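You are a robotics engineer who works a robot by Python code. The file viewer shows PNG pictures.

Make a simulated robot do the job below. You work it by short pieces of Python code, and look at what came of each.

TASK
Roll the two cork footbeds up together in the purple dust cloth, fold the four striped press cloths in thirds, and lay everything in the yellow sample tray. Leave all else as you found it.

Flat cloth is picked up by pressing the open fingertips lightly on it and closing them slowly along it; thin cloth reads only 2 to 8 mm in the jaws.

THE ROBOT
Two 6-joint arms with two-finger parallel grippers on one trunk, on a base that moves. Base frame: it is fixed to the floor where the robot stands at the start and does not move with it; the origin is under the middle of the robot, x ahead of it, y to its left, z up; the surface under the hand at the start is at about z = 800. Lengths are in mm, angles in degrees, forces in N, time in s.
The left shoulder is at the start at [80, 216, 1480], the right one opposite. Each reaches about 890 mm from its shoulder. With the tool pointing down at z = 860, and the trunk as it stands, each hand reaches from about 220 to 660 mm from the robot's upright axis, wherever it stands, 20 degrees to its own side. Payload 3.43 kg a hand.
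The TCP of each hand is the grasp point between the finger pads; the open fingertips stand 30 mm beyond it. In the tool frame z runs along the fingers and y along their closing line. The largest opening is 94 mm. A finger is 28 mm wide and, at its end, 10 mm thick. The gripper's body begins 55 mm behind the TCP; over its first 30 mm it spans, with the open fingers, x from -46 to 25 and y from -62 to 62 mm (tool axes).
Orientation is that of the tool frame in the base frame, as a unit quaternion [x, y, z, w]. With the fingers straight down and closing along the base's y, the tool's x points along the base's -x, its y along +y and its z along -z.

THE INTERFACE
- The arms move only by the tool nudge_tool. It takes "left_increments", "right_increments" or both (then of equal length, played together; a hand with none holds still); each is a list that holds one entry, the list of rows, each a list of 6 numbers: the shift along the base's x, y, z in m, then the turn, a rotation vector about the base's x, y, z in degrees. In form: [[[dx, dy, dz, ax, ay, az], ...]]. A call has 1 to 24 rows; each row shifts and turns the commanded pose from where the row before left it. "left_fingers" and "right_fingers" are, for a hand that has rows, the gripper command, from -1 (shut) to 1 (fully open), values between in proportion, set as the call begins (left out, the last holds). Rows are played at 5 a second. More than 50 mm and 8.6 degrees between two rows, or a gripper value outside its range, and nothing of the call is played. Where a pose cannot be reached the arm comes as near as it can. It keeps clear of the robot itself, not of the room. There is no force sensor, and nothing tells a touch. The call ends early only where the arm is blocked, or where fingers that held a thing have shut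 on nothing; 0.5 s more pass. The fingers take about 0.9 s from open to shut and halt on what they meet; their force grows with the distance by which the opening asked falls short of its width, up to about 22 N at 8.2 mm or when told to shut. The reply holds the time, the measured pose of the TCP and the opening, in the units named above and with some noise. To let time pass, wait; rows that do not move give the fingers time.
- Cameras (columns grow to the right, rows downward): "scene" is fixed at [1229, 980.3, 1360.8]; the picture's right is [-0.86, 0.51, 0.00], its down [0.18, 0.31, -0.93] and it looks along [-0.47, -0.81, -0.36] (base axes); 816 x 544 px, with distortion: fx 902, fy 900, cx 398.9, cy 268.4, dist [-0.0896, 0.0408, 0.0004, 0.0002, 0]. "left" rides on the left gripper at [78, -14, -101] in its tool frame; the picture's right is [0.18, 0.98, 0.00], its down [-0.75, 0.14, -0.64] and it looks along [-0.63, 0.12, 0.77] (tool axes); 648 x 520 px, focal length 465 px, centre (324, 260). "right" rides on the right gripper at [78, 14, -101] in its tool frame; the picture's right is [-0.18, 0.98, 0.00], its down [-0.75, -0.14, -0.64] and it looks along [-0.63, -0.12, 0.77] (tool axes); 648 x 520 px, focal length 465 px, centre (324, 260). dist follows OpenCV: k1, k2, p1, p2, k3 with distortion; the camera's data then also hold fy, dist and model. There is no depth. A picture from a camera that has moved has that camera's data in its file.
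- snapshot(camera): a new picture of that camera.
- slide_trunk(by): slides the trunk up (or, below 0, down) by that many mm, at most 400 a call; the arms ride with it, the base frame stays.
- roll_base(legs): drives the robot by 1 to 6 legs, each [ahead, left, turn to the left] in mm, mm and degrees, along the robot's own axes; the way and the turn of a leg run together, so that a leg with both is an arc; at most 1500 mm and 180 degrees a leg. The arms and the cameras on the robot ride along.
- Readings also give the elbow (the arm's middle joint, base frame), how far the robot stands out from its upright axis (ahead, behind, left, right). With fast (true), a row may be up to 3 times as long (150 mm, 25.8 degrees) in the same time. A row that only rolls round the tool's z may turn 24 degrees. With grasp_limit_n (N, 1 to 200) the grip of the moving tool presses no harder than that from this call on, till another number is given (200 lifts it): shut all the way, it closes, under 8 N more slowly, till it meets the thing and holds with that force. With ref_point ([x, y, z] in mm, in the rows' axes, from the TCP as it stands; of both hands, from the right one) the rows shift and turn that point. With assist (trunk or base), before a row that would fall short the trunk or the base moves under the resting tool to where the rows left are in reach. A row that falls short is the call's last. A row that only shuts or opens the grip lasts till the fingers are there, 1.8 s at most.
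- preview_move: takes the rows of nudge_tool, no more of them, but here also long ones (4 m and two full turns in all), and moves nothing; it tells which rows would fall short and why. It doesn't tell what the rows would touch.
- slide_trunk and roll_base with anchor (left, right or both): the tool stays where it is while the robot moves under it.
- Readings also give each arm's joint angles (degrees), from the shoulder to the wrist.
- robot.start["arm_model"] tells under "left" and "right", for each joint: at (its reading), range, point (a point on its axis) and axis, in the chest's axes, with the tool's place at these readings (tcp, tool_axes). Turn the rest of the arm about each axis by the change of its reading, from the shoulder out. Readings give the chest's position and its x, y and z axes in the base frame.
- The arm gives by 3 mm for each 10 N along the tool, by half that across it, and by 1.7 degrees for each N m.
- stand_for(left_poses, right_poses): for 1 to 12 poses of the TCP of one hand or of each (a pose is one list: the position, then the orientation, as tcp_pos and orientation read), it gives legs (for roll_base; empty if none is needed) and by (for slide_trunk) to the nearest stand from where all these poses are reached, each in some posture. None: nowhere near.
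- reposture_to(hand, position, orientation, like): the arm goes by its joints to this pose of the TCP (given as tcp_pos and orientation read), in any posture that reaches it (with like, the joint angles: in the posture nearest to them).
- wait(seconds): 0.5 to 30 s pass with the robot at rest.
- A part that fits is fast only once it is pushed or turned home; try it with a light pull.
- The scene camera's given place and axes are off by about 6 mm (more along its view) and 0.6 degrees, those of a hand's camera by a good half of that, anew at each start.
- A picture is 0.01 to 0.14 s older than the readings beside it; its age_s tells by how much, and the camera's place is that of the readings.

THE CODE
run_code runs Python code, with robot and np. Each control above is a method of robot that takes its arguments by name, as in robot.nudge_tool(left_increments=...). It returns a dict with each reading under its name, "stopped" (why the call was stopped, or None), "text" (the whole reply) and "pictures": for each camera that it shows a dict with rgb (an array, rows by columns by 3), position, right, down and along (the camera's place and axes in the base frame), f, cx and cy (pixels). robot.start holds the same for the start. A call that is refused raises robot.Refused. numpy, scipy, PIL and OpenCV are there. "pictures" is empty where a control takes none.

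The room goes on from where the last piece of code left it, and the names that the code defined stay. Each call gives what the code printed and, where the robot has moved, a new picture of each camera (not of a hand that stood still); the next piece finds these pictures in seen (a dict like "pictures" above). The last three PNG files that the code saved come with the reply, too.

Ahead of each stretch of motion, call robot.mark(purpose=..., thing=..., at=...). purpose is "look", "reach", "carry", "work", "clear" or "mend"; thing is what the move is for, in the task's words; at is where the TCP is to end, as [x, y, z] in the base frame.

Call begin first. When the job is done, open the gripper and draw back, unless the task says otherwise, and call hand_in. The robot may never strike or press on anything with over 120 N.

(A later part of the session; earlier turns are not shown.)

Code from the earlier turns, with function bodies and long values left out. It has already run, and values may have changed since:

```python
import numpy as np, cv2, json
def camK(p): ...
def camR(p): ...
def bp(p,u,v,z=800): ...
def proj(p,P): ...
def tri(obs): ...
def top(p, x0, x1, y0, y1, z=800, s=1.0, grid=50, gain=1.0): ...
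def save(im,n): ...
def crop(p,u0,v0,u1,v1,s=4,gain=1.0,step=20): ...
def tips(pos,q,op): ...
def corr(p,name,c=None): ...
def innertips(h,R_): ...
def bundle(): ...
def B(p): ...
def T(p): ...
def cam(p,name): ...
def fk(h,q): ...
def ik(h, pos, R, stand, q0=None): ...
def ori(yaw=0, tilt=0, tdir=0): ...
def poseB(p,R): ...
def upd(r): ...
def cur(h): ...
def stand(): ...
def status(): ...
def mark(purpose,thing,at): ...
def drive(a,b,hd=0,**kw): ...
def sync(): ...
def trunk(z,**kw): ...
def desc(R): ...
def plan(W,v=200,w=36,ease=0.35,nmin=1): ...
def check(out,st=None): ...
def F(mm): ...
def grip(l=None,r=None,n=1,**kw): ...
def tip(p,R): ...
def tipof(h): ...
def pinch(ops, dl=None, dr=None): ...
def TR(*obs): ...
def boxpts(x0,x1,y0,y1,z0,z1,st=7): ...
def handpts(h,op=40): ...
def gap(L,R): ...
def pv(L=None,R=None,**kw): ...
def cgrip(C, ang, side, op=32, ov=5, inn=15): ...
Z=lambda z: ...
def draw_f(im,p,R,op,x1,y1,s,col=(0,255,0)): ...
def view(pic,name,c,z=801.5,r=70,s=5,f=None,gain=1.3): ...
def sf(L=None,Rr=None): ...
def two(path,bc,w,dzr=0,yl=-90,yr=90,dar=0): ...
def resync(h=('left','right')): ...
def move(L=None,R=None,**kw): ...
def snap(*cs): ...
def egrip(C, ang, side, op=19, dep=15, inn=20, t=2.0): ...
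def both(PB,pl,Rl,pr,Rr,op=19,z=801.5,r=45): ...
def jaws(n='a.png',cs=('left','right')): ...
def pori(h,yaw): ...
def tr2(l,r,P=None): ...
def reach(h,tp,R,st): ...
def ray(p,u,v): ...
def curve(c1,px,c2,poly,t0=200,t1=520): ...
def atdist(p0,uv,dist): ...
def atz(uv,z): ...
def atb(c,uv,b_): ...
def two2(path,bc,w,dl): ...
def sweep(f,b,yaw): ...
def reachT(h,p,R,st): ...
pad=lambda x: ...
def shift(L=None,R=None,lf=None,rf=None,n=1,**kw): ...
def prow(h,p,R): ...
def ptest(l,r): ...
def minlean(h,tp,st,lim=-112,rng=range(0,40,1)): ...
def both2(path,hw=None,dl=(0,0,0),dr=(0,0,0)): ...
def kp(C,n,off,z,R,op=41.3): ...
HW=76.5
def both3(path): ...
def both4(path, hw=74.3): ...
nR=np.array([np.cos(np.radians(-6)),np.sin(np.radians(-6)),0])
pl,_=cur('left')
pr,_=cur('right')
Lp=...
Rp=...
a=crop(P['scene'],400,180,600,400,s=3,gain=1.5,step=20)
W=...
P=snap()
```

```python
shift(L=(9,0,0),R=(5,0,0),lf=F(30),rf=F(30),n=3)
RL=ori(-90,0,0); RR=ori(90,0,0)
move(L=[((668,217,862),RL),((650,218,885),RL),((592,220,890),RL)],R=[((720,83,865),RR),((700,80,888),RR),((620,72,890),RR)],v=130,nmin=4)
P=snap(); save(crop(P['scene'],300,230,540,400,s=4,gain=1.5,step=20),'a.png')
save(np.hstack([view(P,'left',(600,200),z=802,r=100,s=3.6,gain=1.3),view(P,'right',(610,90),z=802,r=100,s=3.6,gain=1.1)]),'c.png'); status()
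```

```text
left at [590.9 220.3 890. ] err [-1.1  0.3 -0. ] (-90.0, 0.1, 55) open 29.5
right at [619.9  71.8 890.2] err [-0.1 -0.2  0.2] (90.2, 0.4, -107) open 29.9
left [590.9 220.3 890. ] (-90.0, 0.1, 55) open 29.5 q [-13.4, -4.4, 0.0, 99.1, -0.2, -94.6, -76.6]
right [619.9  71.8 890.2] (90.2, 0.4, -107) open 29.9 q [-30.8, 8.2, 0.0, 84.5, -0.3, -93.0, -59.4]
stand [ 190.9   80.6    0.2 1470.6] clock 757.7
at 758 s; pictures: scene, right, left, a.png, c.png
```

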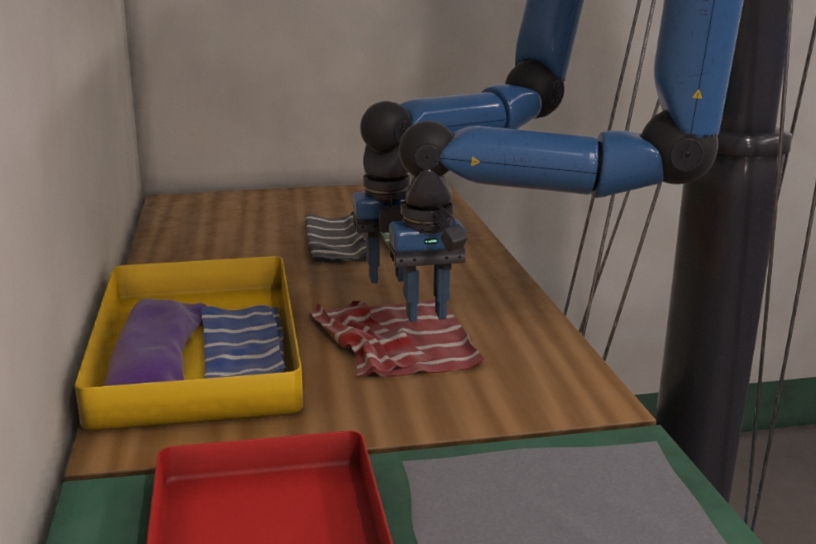

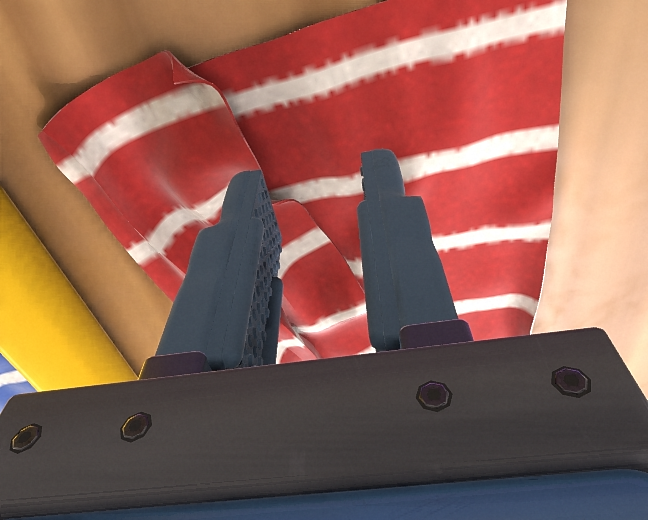

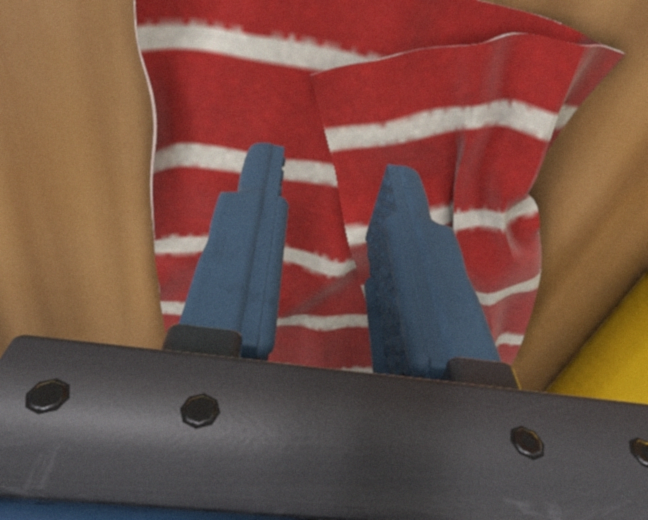

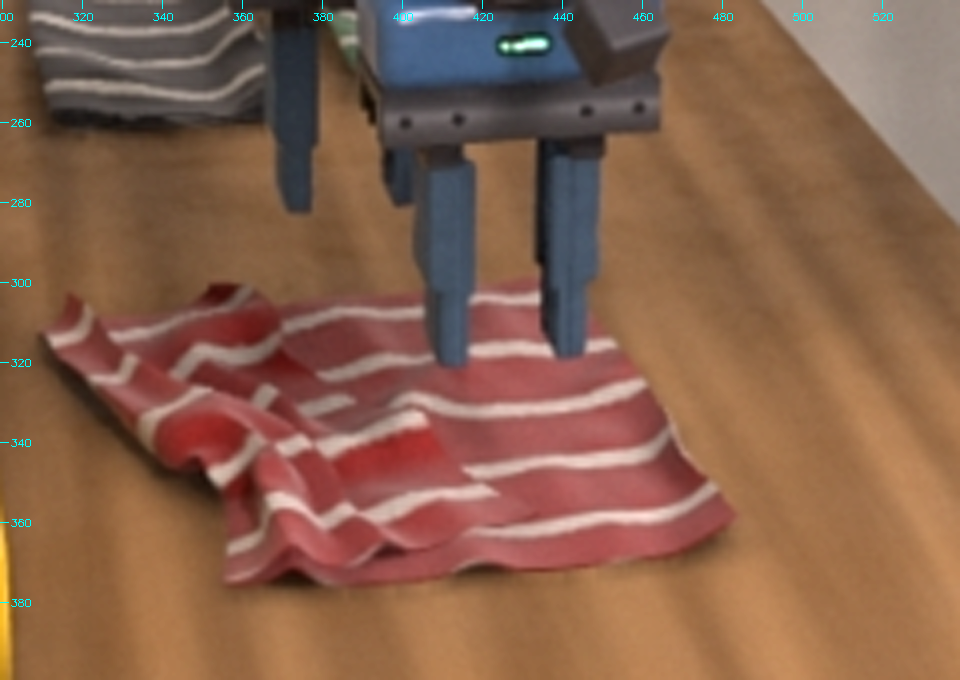

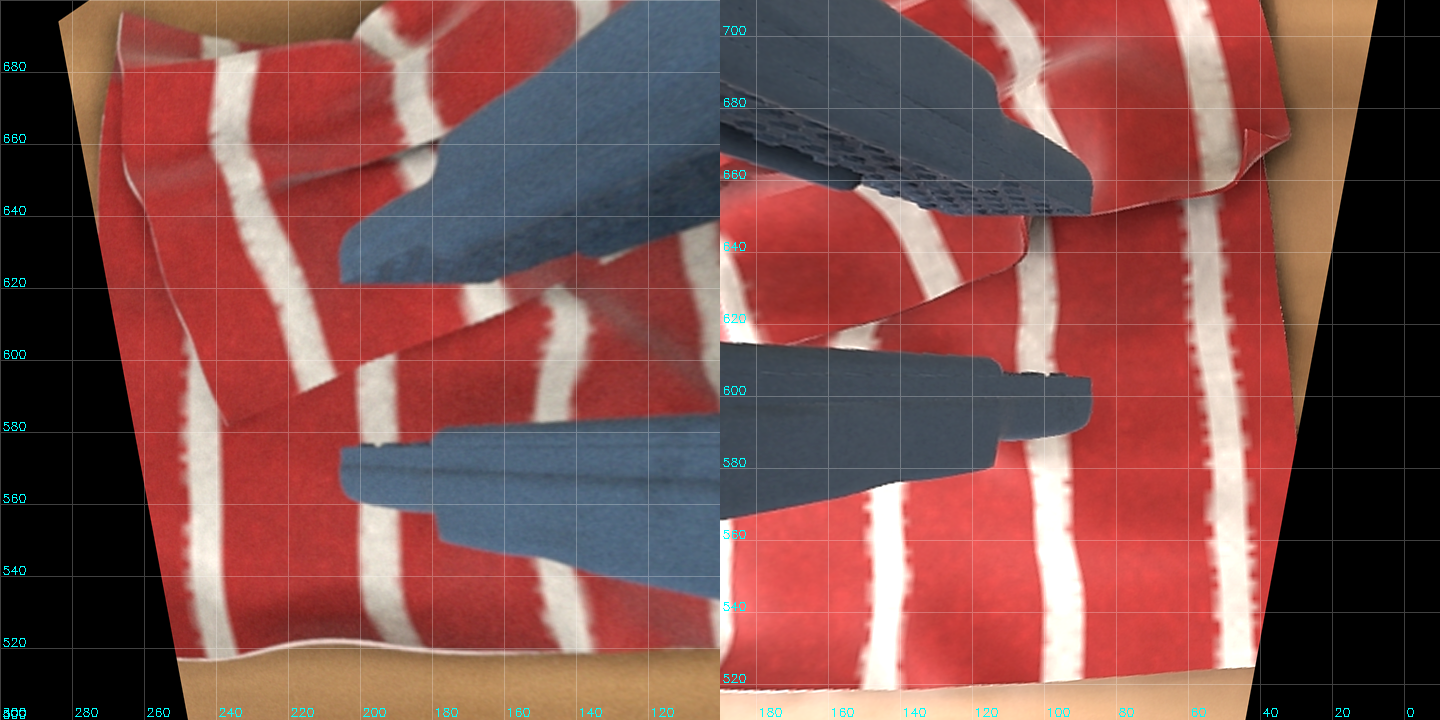

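```python
RL=ori(-90,1.3,0); RR=ori(93.5,0,0)
move(L=[((591,219,850),RL),((590,219,836),RL),((590,219,830),RL)],R=[((620.5,76,850),RR),((620.5,76,836),RR),((620.5,76,829.6),RR)],lf=F(26),rf=F(38),v=80,nmin=4)
for o0,o1 in zip((26,46,66),(46,66,88)):
    shift(L=((o1-o0)/2,0,0),lf=F(o1),n=2)
P=snap(); save(crop(P['scene'],300,230,540,400,s=4,gain=1.5,step=20),'a.png')
save(np.hstack([view(P,'left',(600,210),z=802,r=100,s=3.6,gain=1.3),view(P,'right',(610,90),z=802,r=100,s=3.6,gain=1.1)]),'c.png'); status()
```

```text
left at [589.8 219.9 831.9] err [-0.2  0.9  1.9] (-90.0, 1.4, -6) open 25.6
right at [620.4  76.1 831.9] err [-0.1  0.1  2.3] (93.4, 0.2, 12) open 37.8
left [620.7 219.4 832.5] (-89.9, 1.5, -3) open 87.8 q [-12.4, 0.8, 0.0, 82.9, -0.2, -82.3, -77.4]
right [620.3  76.2 831.9] (93.4, 0.2, 12) open 37.8 q [-31.2, 10.2, 0.0, 71.2, -0.1, -81.4, -62.2]
stand [ 189.4   80.6    0.2 1470.6] clock 762.0
at 762 s; pictures: scene, right, left, a.png, c.png
```

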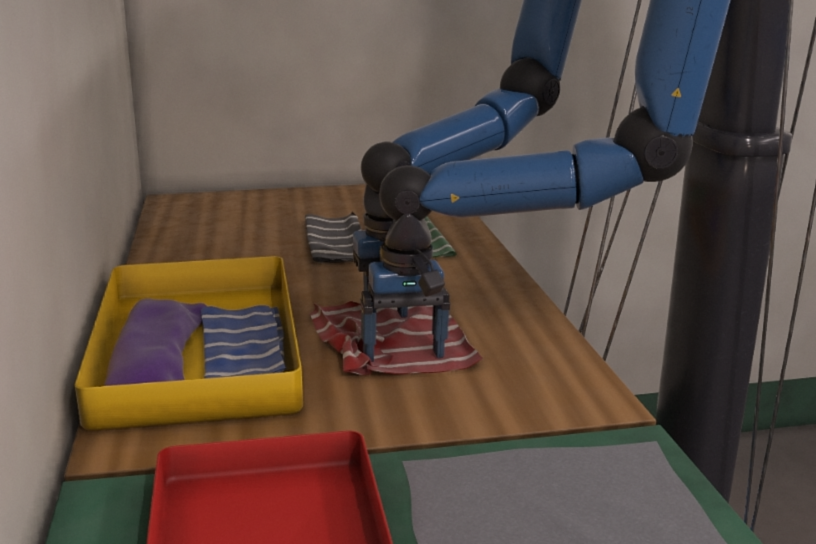

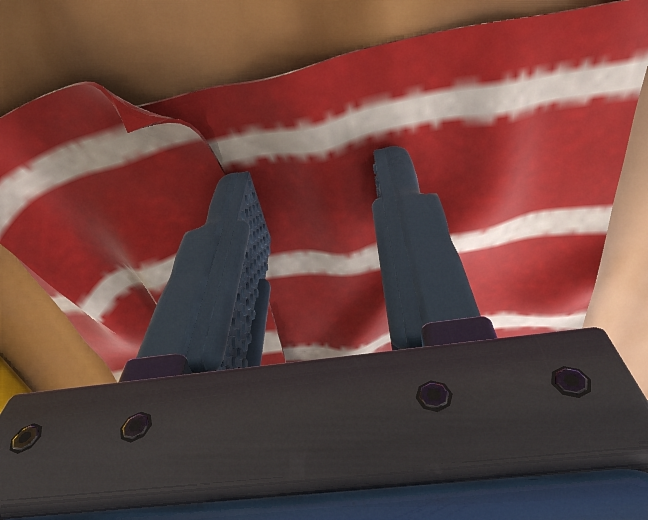

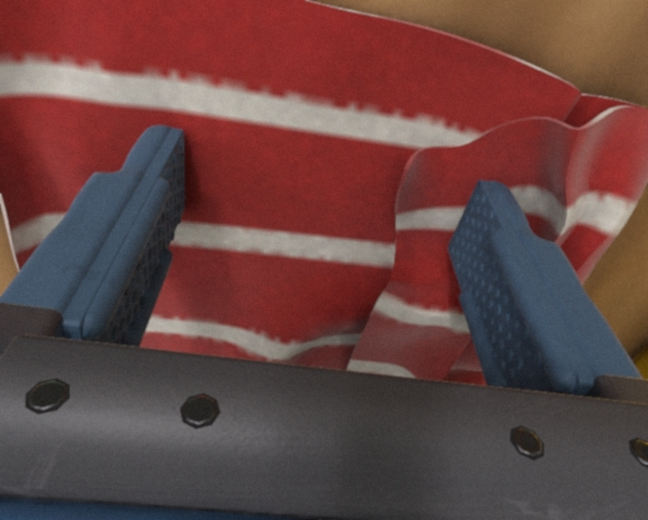

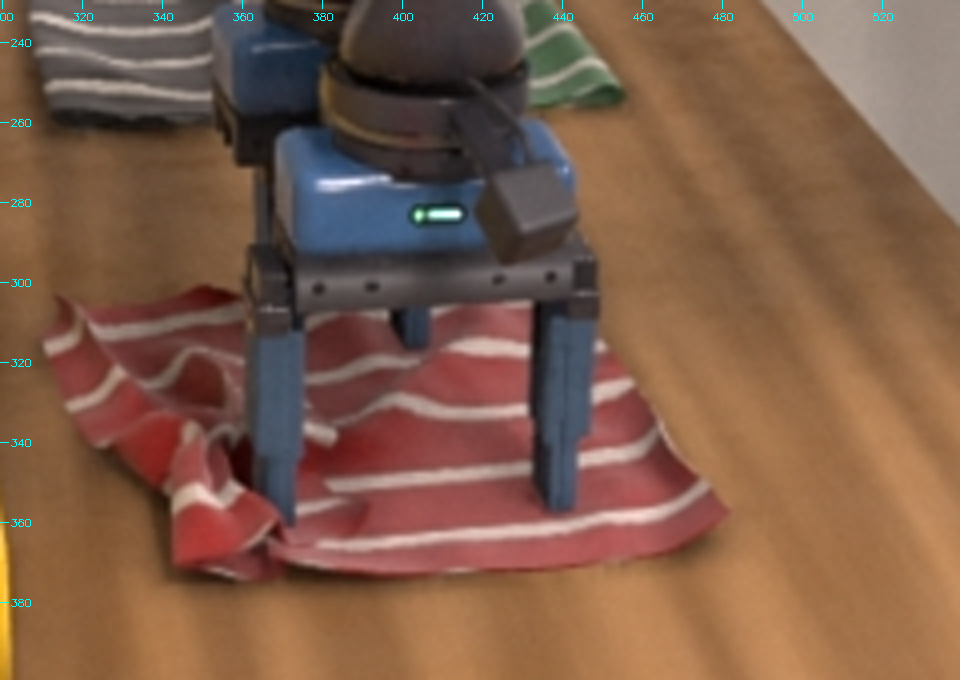

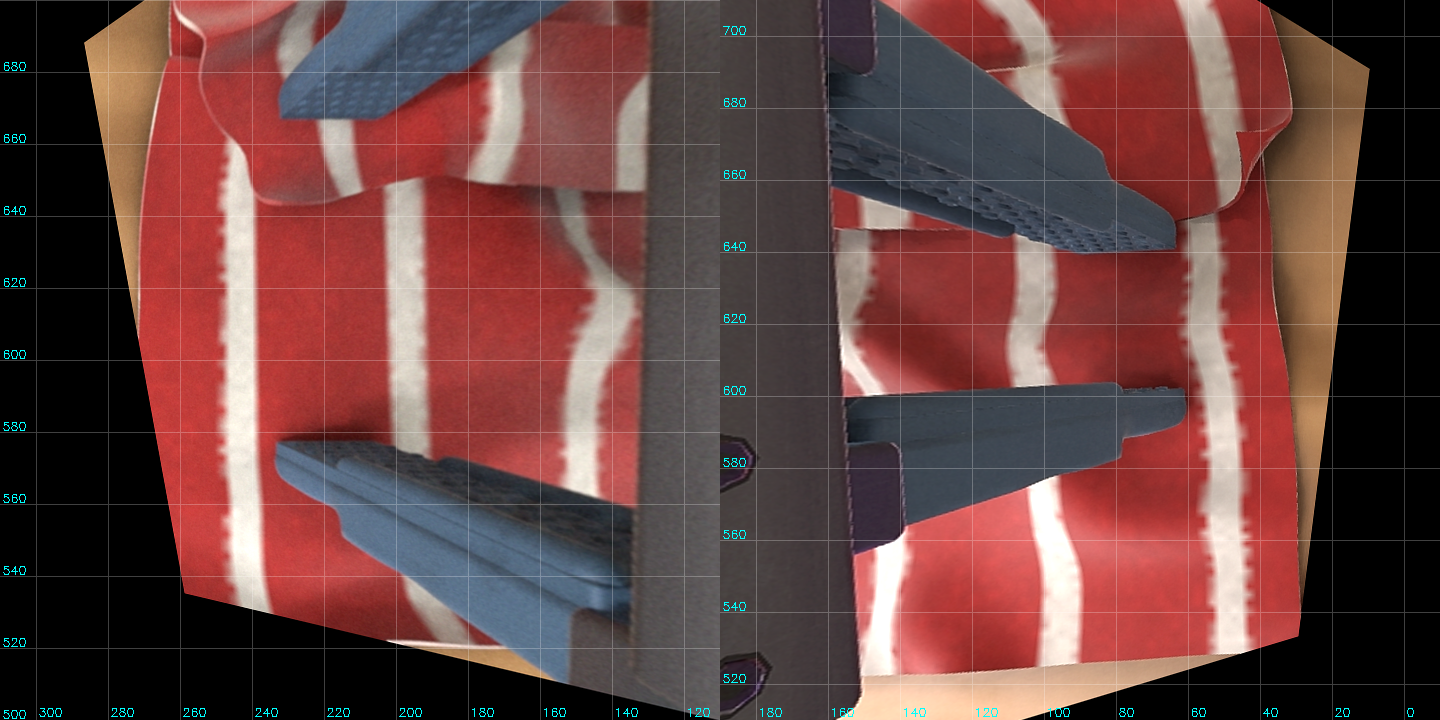

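```python
RL=ori(-90,0,0)
move(L=[((619,219,846),RL),((613,219,850),RL)],lf=F(39),v=50,nmin=3)
move(L=[((612.5,219,838),RL),((612.5,219,829.4),RL)],v=50,nmin=2)
P0=snap('left')
nR=np.array([np.cos(np.radians(3.5)),np.sin(np.radians(3.5)),0])
pinch([38.5,30,22,14,0],dl=(1,0,0),dr=nR); grip(l=-1,r=-1,n=2)
P=snap(); save(np.hstack([np.clip(P['left']['rgb']*1.4,0,255).astype(np.uint8),P['right']['rgb']]),'b.png')
save(view(P0,'left',(590,210),z=802,r=90,s=4,gain=1.3),'c.png'); status()
```

```text
left at [611.6 219.6 850.1] err [-1.4  0.6  0.1] (-89.9, 0.5, 10) open 39.2
left at [611.6 219.3 832. ] err [-0.9  0.3  2.6] (-89.9, 0.6, 10) open 39.2
open 28.8 30.2; open 22.0 20.2; open 11.5 13.0; open 0.0 2.9; 
open 0.0 2.9
left [629.7 219.3 832.2] (-90.0, 0.4, 36) open 0.0 q [-12.1, 3.0, 0.0, 80.3, -0.2, -83.1, -77.8]
right [637.9  76.5 832. ] (93.3, 0.3, 12) open 2.9 q [-30.0, 12.9, 0.0, 67.6, -0.1, -80.2, -63.3]
stand [ 189.    80.5    0.2 1470.6] clock 769.7
at 770 s; pictures: scene, right, left, b.png, c.png
```

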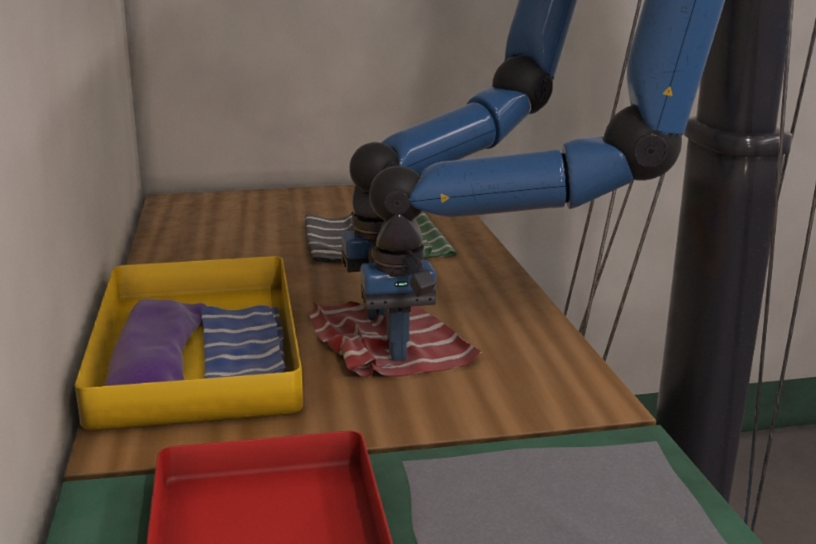

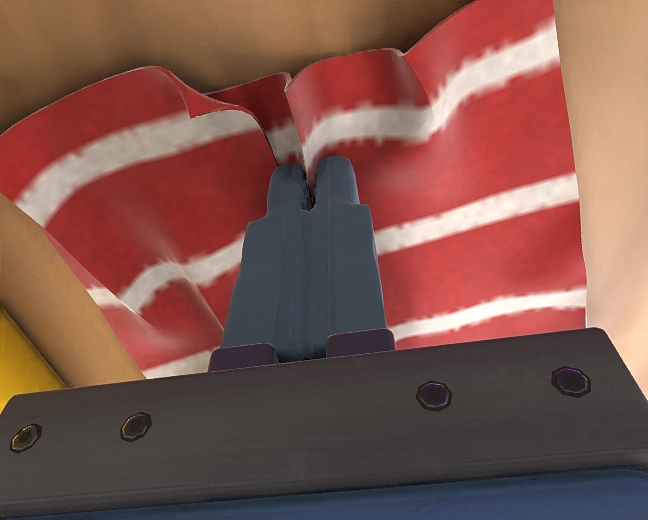

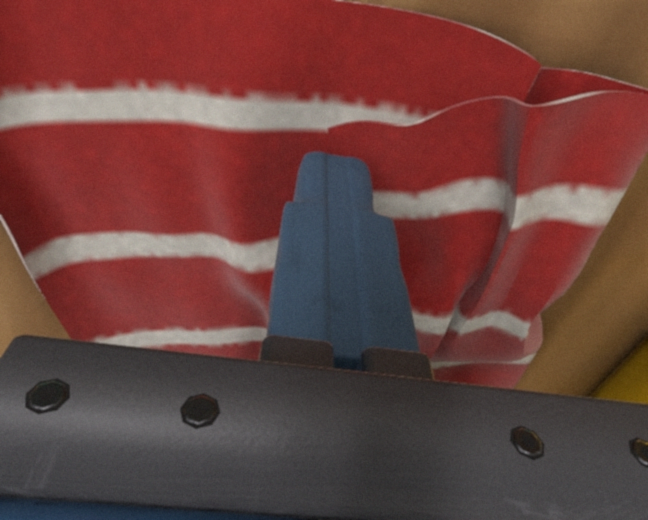

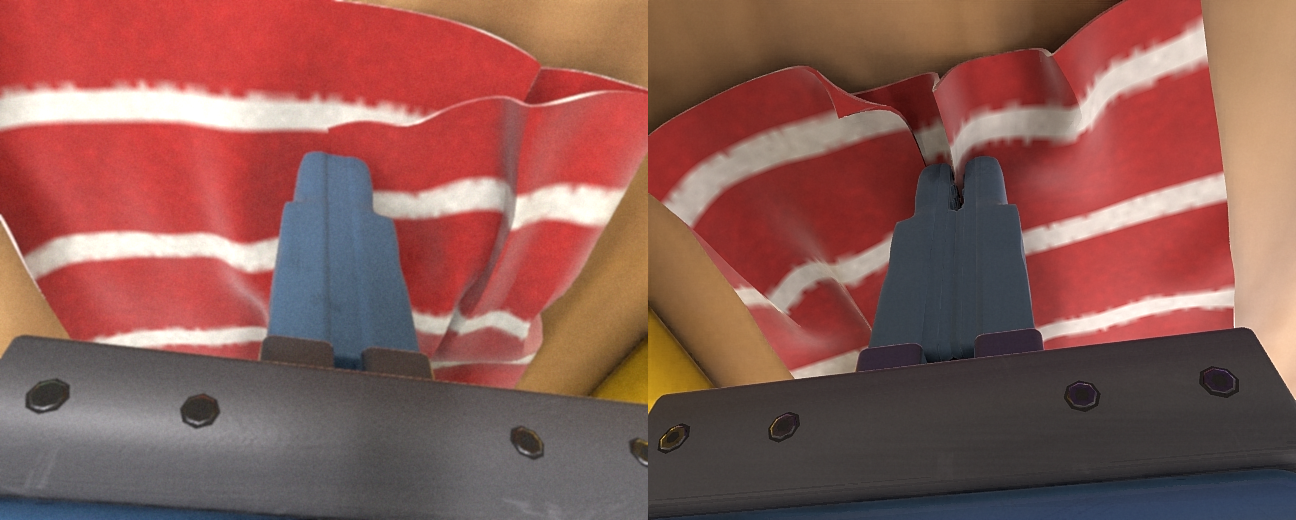

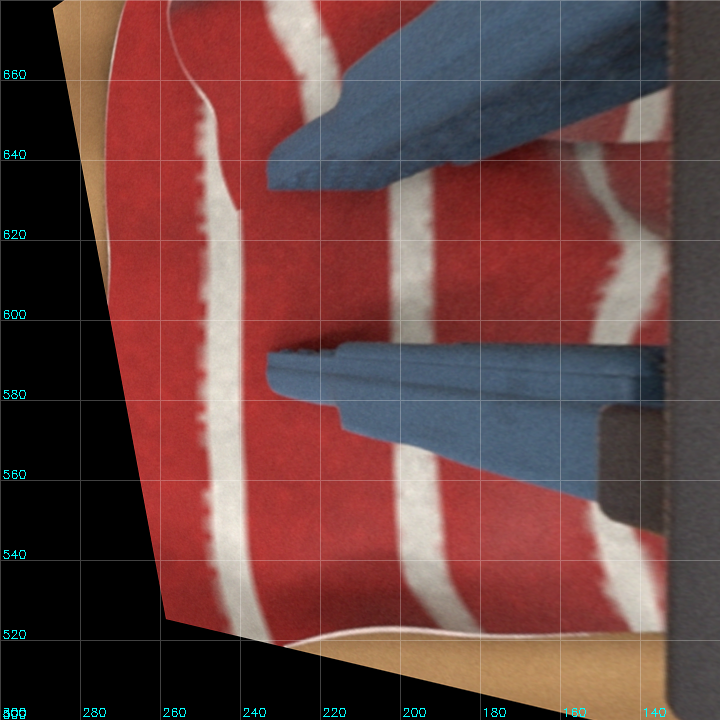

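```python
RL=ori(-90,1.7,0)
move(L=[((627,219,845),ori(-90,0.5,0)),((609,219,848),RL)],lf=F(39.5),v=50,nmin=4)
P=snap(); save(view(P,'left',(590,210),z=802,r=90,s=5,gain=1.3),'c.png'); save(crop(P['scene'],300,230,540,400,s=4,gain=1.5,step=20),'a.png')
```

```text
left at [607.7 219.3 848.4] err [-1.3  0.3  0.4] (-90.0, 1.9, -2) open 38.9
at 771 s; pictures: scene, left, c.png, a.png
```

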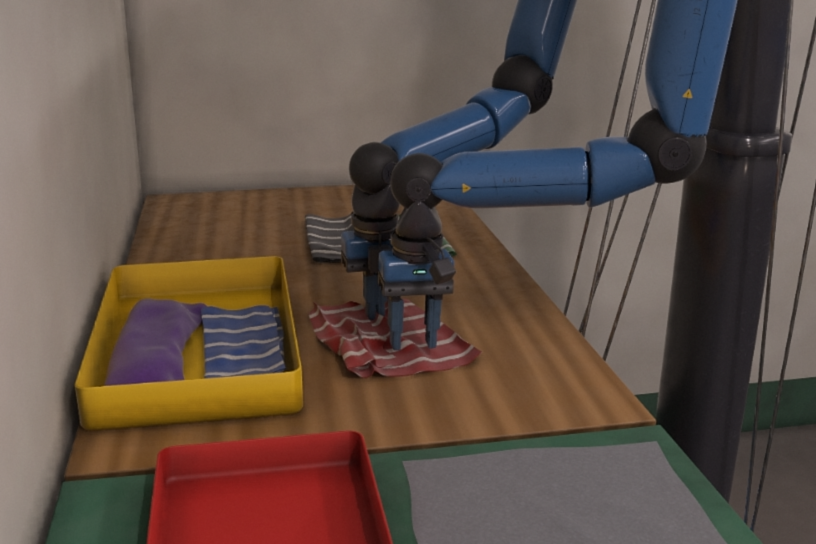

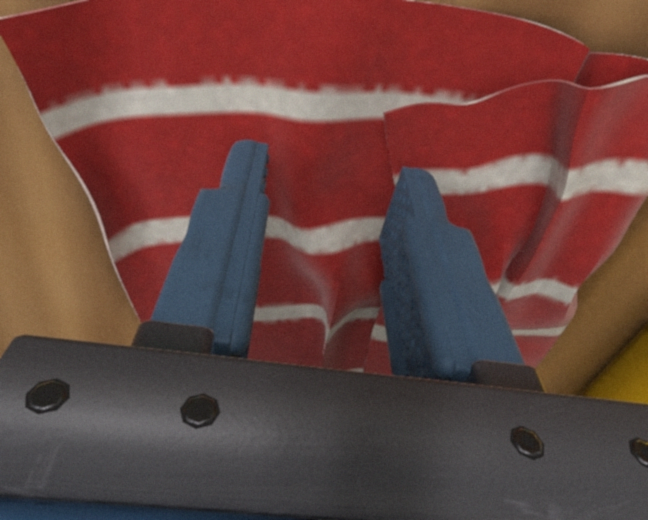

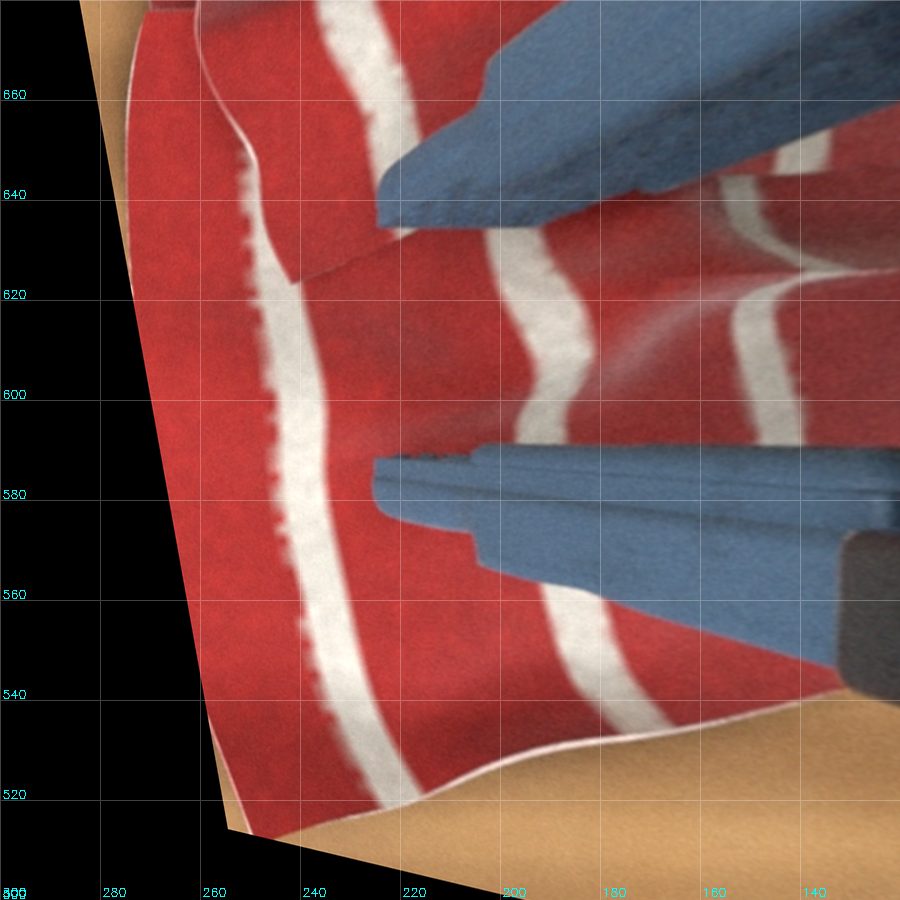

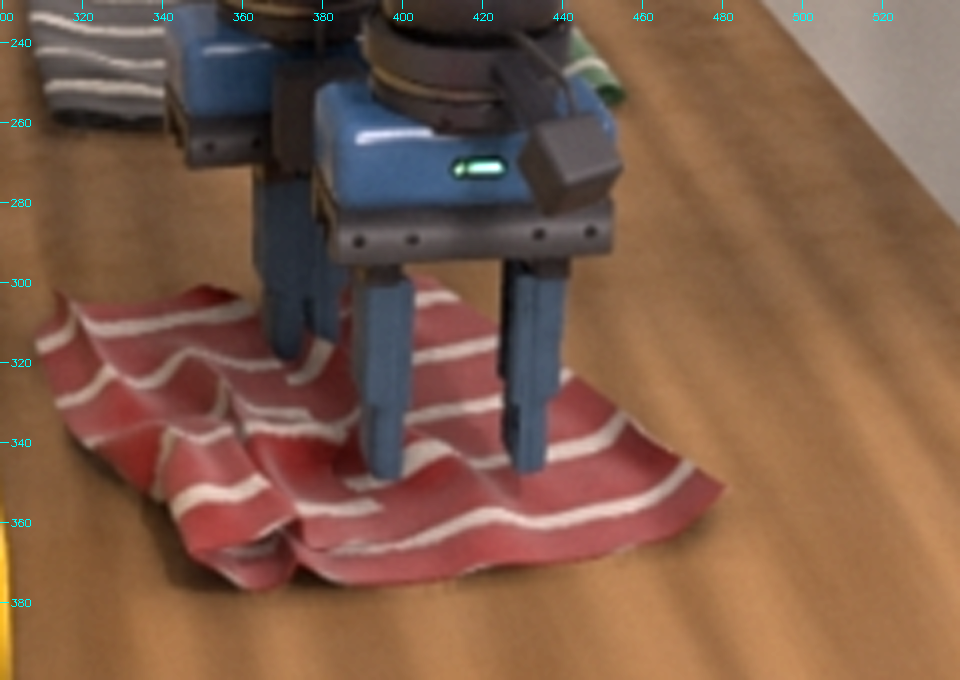

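```python
RL=ori(-83,1.7,7); nL=np.array([np.cos(np.radians(7)),np.sin(np.radians(7)),0])
move(L=[((612,215,838),RL),((612,215,829.8),RL)],v=50,nmin=3)
P0=snap('left')
pinch([39,30,22,14,0],dl=nL); grip(l=-1,n=2)
P=snap(); save(np.hstack([np.clip(P['left']['rgb']*1.4,0,255).astype(np.uint8),P['right']['rgb']]),'b.png')
save(view(P0,'left',(590,210),z=802,r=90,s=4,gain=1.3),'c.png'); status()
```

```text
left at [610.9 215.3 832.1] err [-1.1  0.3  2.3] (-83.0, 1.8, 3) open 39.2
open 29.2 2.9; open 20.2 2.9; open 13.3 2.9; open 2.2 2.9; 
open 2.2 2.9
left [629.3 217.5 832. ] (-83.1, 2.3, 9) open 2.2 q [-12.7, 1.9, 0.0, 81.5, -0.8, -81.4, -70.3]
right [638.7  76.8 832. ] (93.3, 0.3, -78) open 2.9 q [-30.1, 13.3, 0.0, 67.0, -0.3, -80.5, -63.2]
stand [ 189.1   80.3    0.2 1470.6] clock 776.9
at 777 s; pictures: scene, left, b.png, c.png
```

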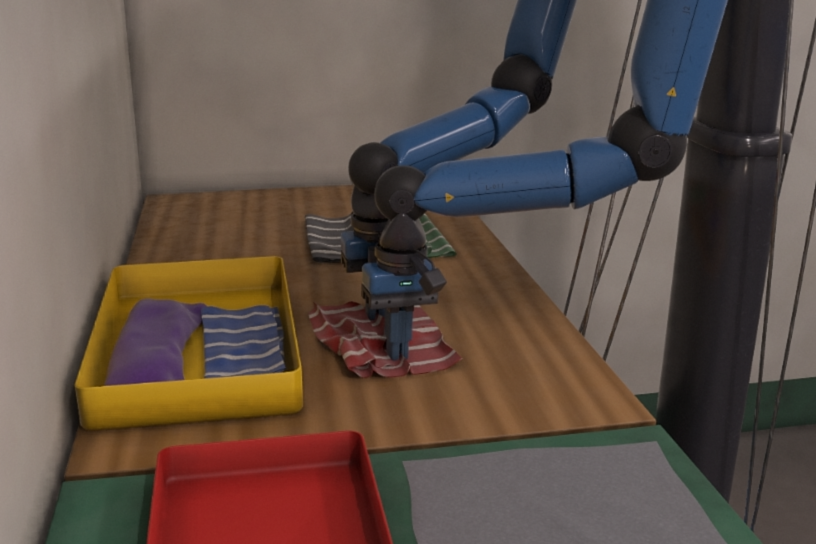

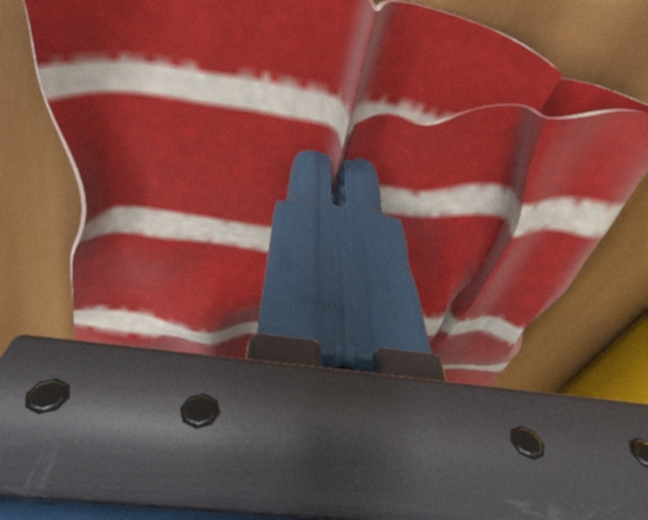

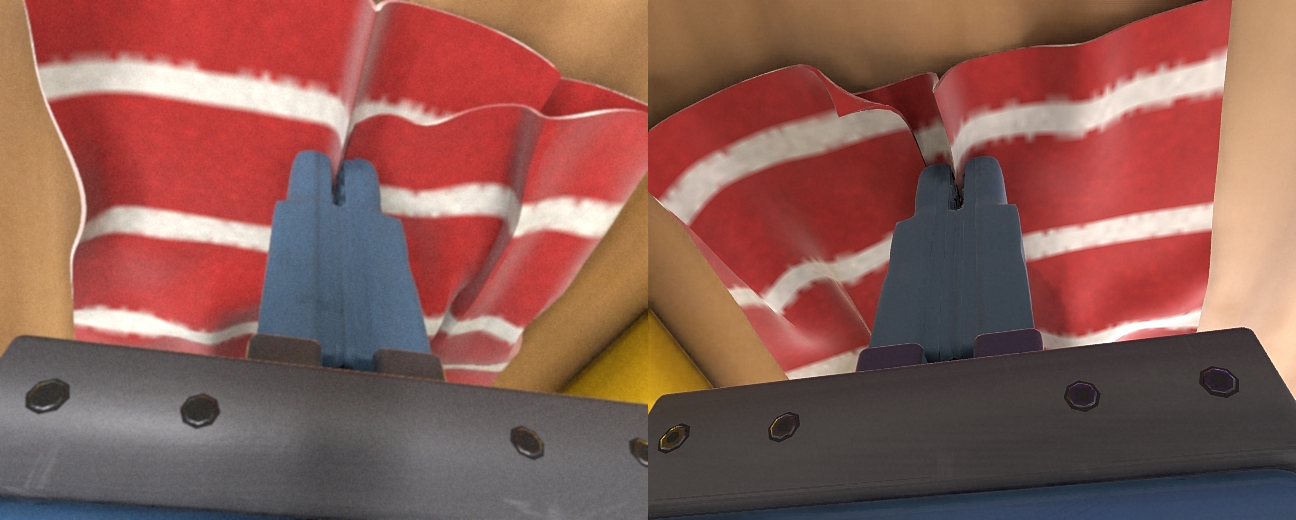

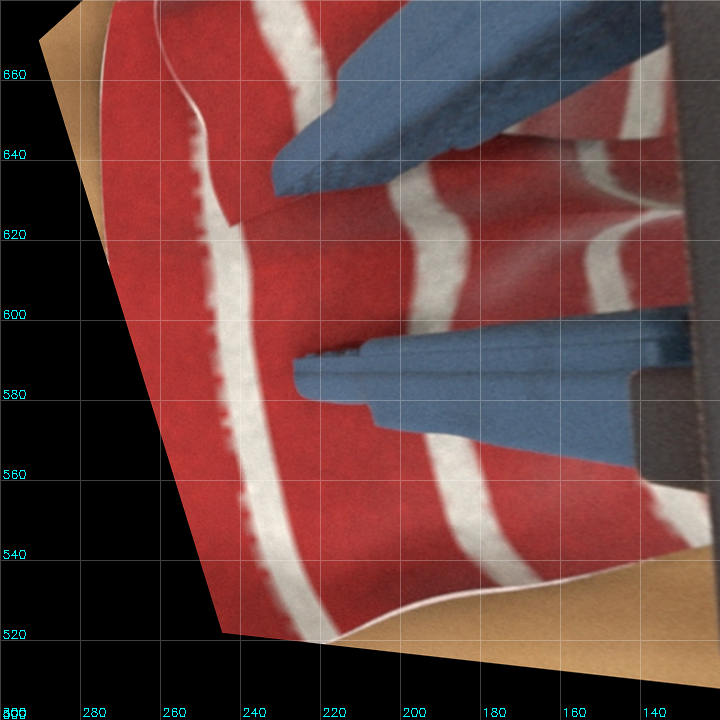

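```python
import inspect
status()
```

```text
left [629.3 217.5 832. ] (-83.1, 2.3, 9) open 2.2 q [-12.7, 1.9, 0.0, 81.5, -0.8, -81.4, -70.3]
right [638.7  76.8 832. ] (93.3, 0.3, -78) open 2.9 q [-30.1, 13.3, 0.0, 67.0, -0.3, -80.5, -63.2]
stand [ 189.1   80.3    0.2 1470.6] clock 776.9
at 777 s; pictures: none, as the robot has not moved
```

```python
P=snap()
from PIL import Image
Image.fromarray(P['scene']['rgb']).save('s.png')
Image.fromarray(np.hstack([P['left']['rgb'],P['right']['rgb']])).save('h.png')
print(HW)
```

```text
76.5
at 777 s; pictures: s.png, h.png
```

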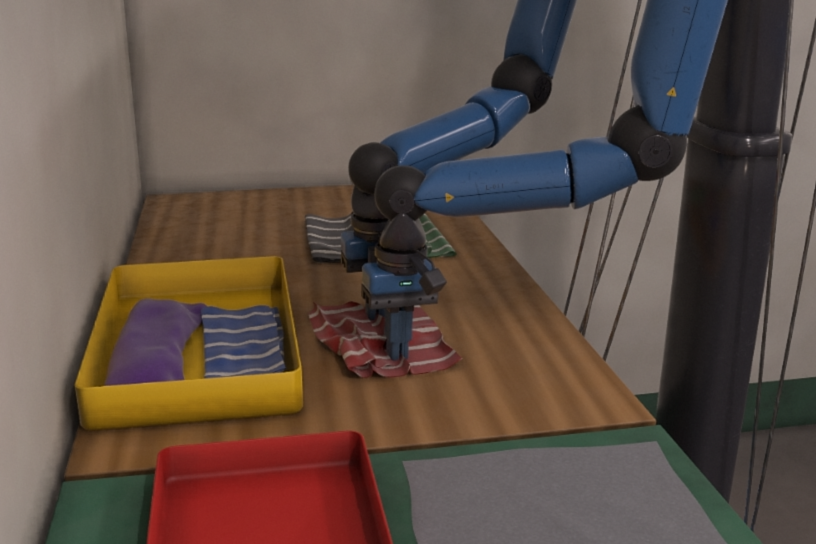

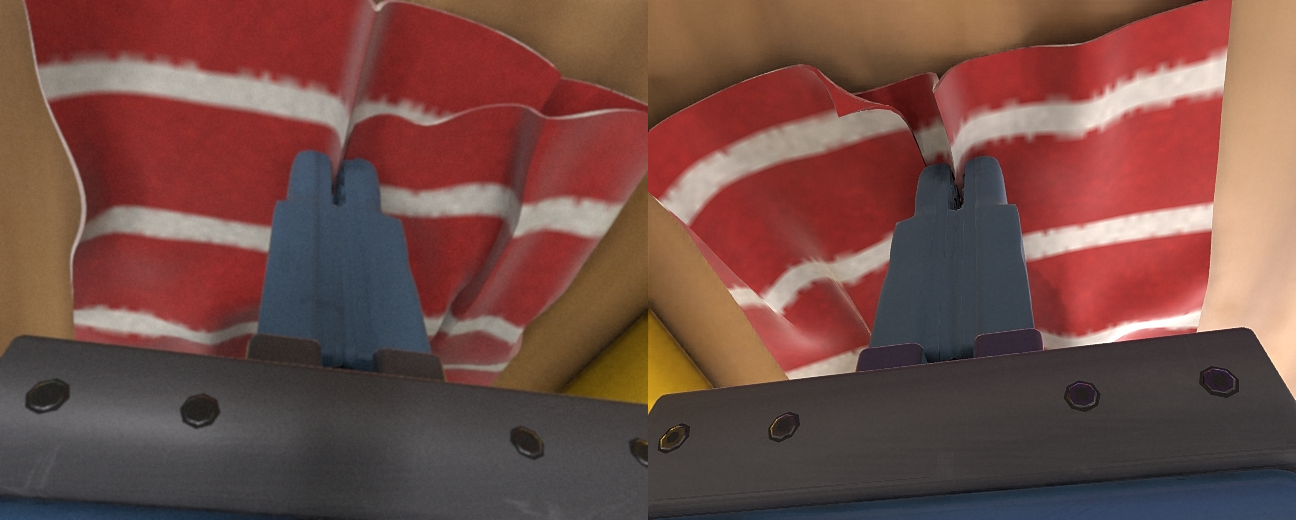

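```python
status()
mark('carry','red press cloth',(808,150,850))
W=both3([(636,147,870,2,71.5),(645,147,960,9,72.5),(672,147,1040,17,73)])
pv(**W)
move(**W,v=130)
P=snap()
save(crop(P['scene'],200,80,560,440,s=3,gain=1.3),'s.png')
save(np.hstack([P['left']['rgb'],P['right']['rgb']]),'h.png')
```

```text
left [629.3 217.5 832. ] (-83.1, 2.3, 9) open 2.2 q [-12.7, 1.9, 0.0, 81.5, -0.8, -81.4, -70.3]
right [638.7  76.8 832. ] (93.3, 0.3, -78) open 2.9 q [-30.1, 13.3, 0.0, 67.0, -0.3, -80.5, -63.2]
stand [ 189.1   80.3    0.2 1470.6] clock 776.9
rows 8 gaps [37, 38, 40, 43, 44, 45, 45, 45, 46] 46
min b {'left': 161, 'right': -28}
every row is in reach
left at [ 662.4  220.5 1069. ] err [-0.9  0.5  0.3] (-90.0, 17.2, 0) open 2.2
right at [ 662.3   73.8 1068.9] err [-0.9 -0.2  0.2] (90.0, 16.8, -1) open 2.5
at 780 s; pictures: scene, right, left, s.png, h.png
```

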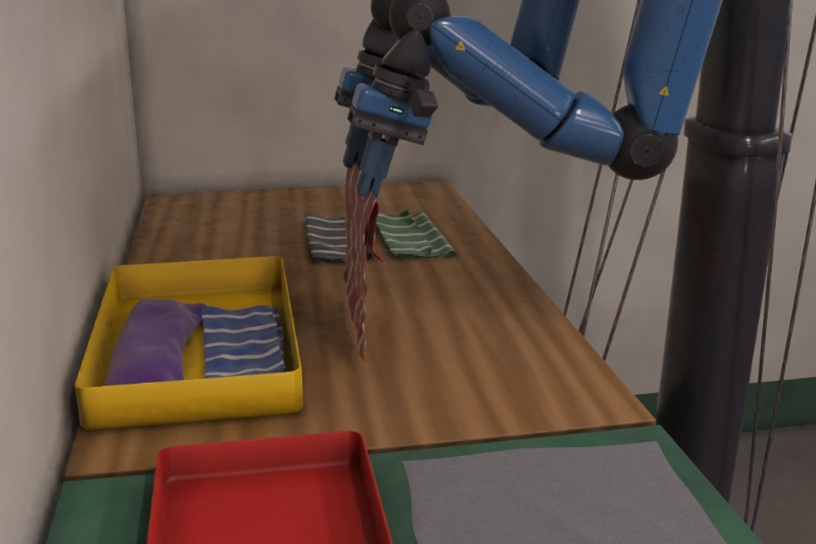

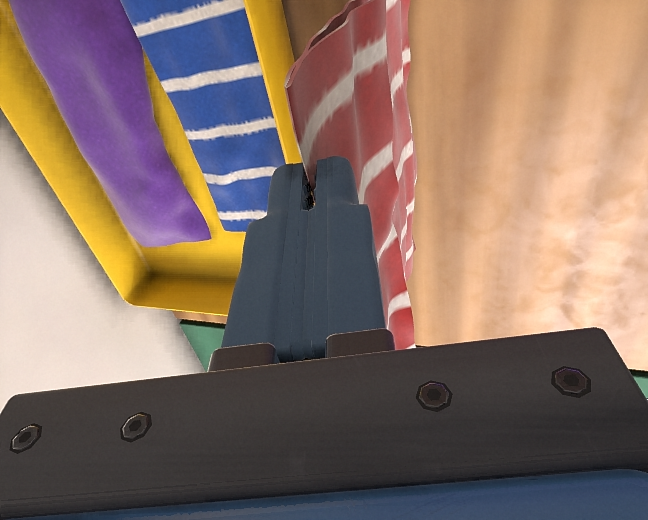

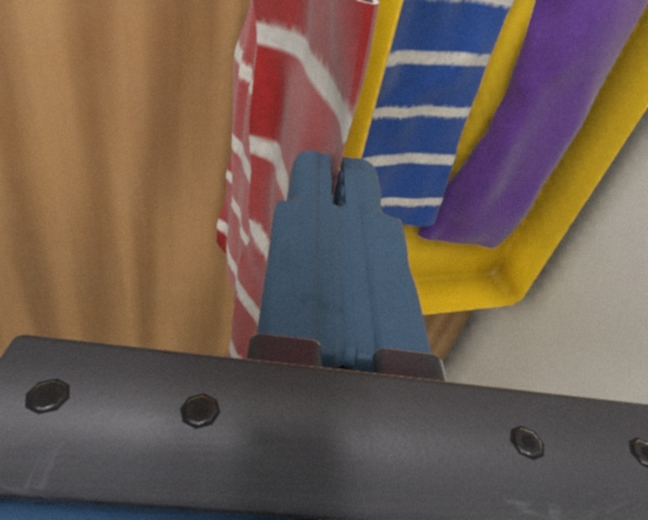

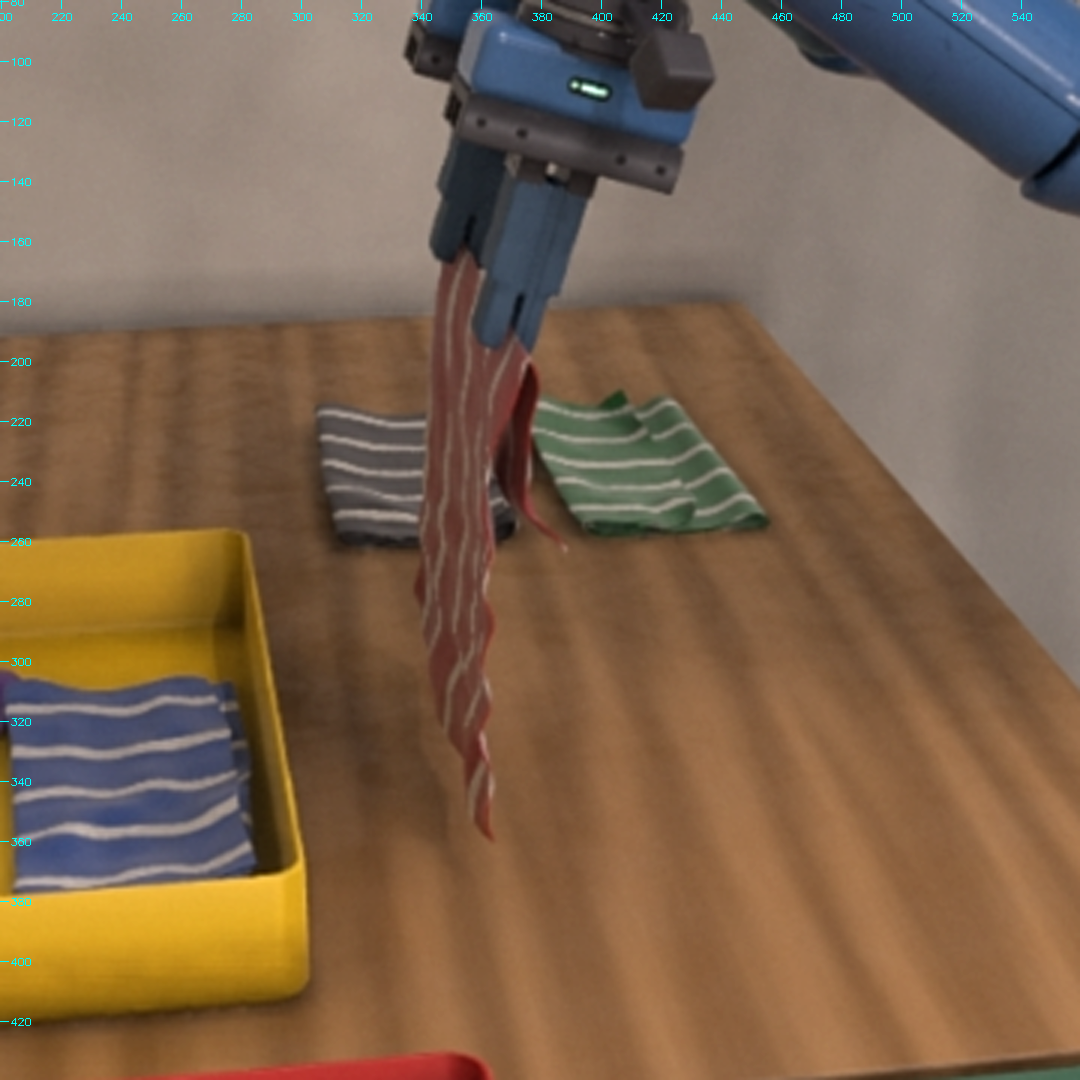

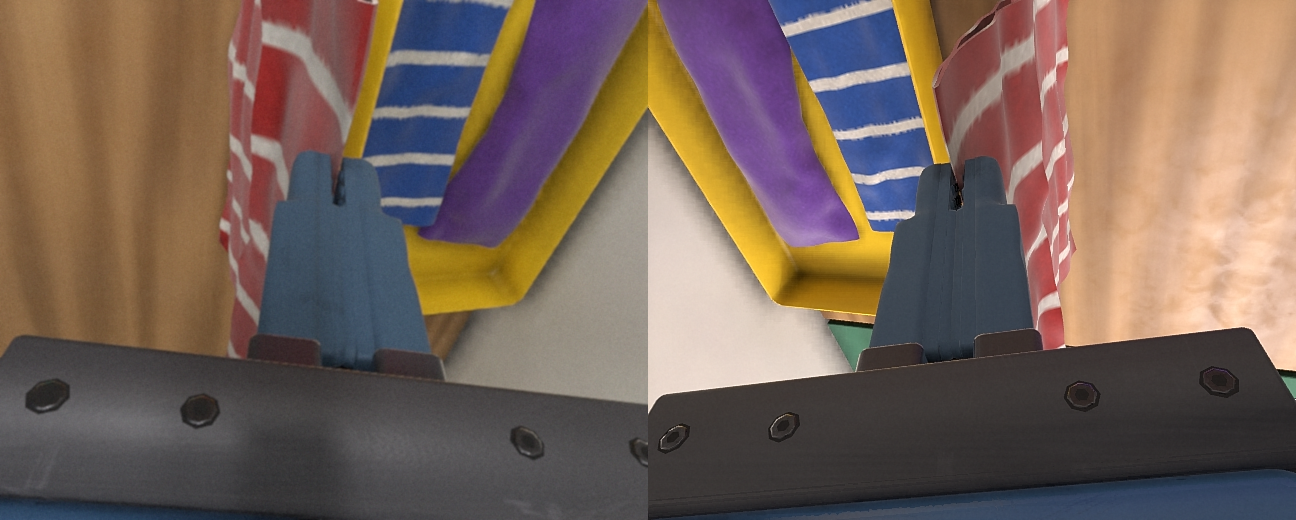

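```python
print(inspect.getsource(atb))
c=cam(P['scene'],'scene')
for nm,u,v,b in [('L bottom',364,359.5,266),('L bottom',364,359.5,272),('L short',388.5,263,268),('R bottom',338,279,25),('R bottom',338,279,30),('L tip',367,196,234.5),('R tip',351,168,88)]:
    print(nm,np.round(atb(c,u,v,b),1))
save(crop(P['scene'],320,150,410,370,s=6,gain=1.5,step=10),'s.png')
```

```text
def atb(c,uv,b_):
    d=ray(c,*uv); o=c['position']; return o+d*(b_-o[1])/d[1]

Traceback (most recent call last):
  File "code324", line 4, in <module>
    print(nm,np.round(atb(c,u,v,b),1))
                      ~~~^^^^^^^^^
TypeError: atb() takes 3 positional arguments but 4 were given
at 780 s; pictures: none, as the robot has not moved
```

```python
for nm,u,v,b in [('L bottom',364,359.5,266),('L bottom',364,359.5,272),('L short',388.5,263,268),('R bottom',338,279,25),('R bottom',338,279,30),('L tip',367,196,234.5),('R tip',351,168,88)]:
    print(nm,np.round(atb(c,(u,v),b),1))
save(crop(P['scene'],320,150,410,370,s=6,gain=1.5,step=10),'s.png')
```

```text
L bottom [682.7 266.  825.8]
L bottom [683.6 272.  828.8]
L short [649.4 268.  960.6]
R bottom [688.5  25.  847.6]
R bottom [689.   30.  849.5]
L tip [ 670.9  234.5 1040.8]
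R tip [ 672.3   88.  1040.5]
at 780 s; pictures: s.png
```

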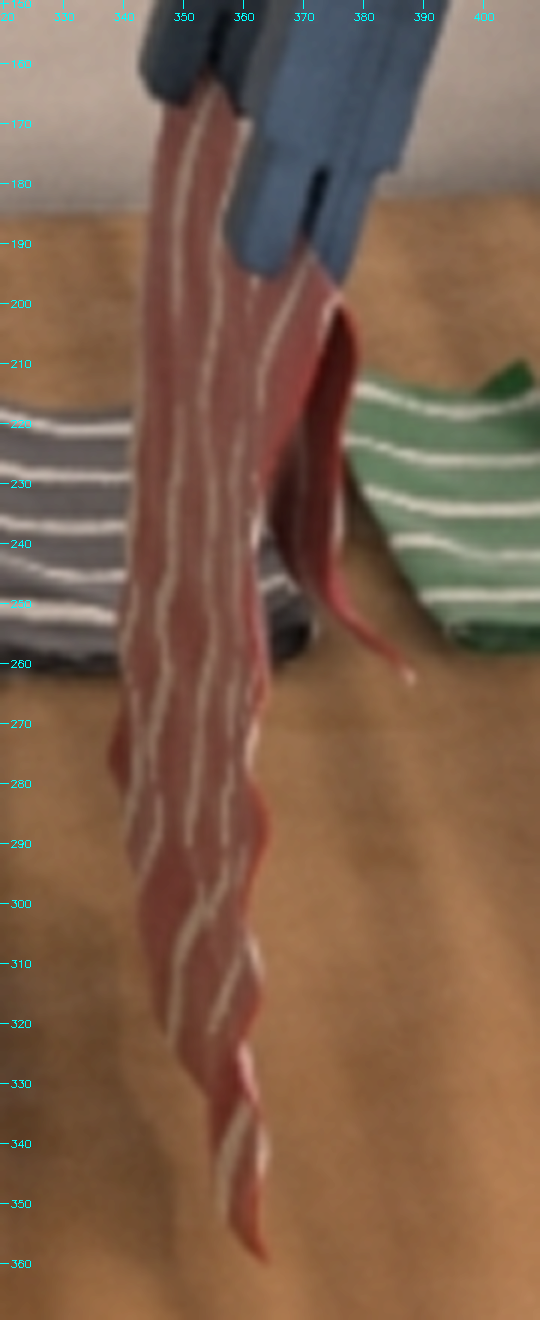

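```python
save(crop(P['right'],260,0,440,200,s=5,gain=1.3),'r.png')
save(crop(P['left'],210,0,390,200,s=5,gain=1.3),'l.png')
cr=cam(P['right'],'right')
for z in (815,825,835,845,860,900,960):
    p=bp(cr,286,88,z); print(z,p.round(1),np.round(proj(c,p),1))
for nm,u,v,bs in [('s1',356.5,351,(255,245)),('s2',348,324,(215,205,165)),('s3',355,321,(215,205,165)),('s4',343,297,(125,85)),('s5',341,293,(85,45))]:
    print(nm,[np.round(atb(c,(u,v),b)).tolist() for b in bs])
```

```text
815 [779.5 117.8 815. ] [[284.  326.7]]
825 [774.8 114.3 825. ] [[286.8 319.2]]
835 [770.1 110.7 835. ] [[289.5 311.8]]
845 [765.4 107.1 845. ] [[292.2 304.3]]
860 [758.4 101.7 860. ] [[296.3 293.1]]
900 [739.7  87.4 900. ] [[307.3 263.4]]
960 [711.6  65.9 960. ] [[323.6 218.9]]
s1 [[691.0, 255.0, 834.0], [690.0, 245.0, 829.0]]
s2 [[697.0, 215.0, 856.0], [696.0, 205.0, 851.0], [691.0, 165.0, 833.0]]
s3 [[687.0, 215.0, 859.0], [686.0, 205.0, 855.0], [681.0, 165.0, 837.0]]
s4 [[693.0, 125.0, 858.0], [688.0, 85.0, 842.0]]
s5 [[691.0, 85.0, 848.0], [687.0, 45.0, 832.0]]
at 780 s; pictures: r.png, l.png
```

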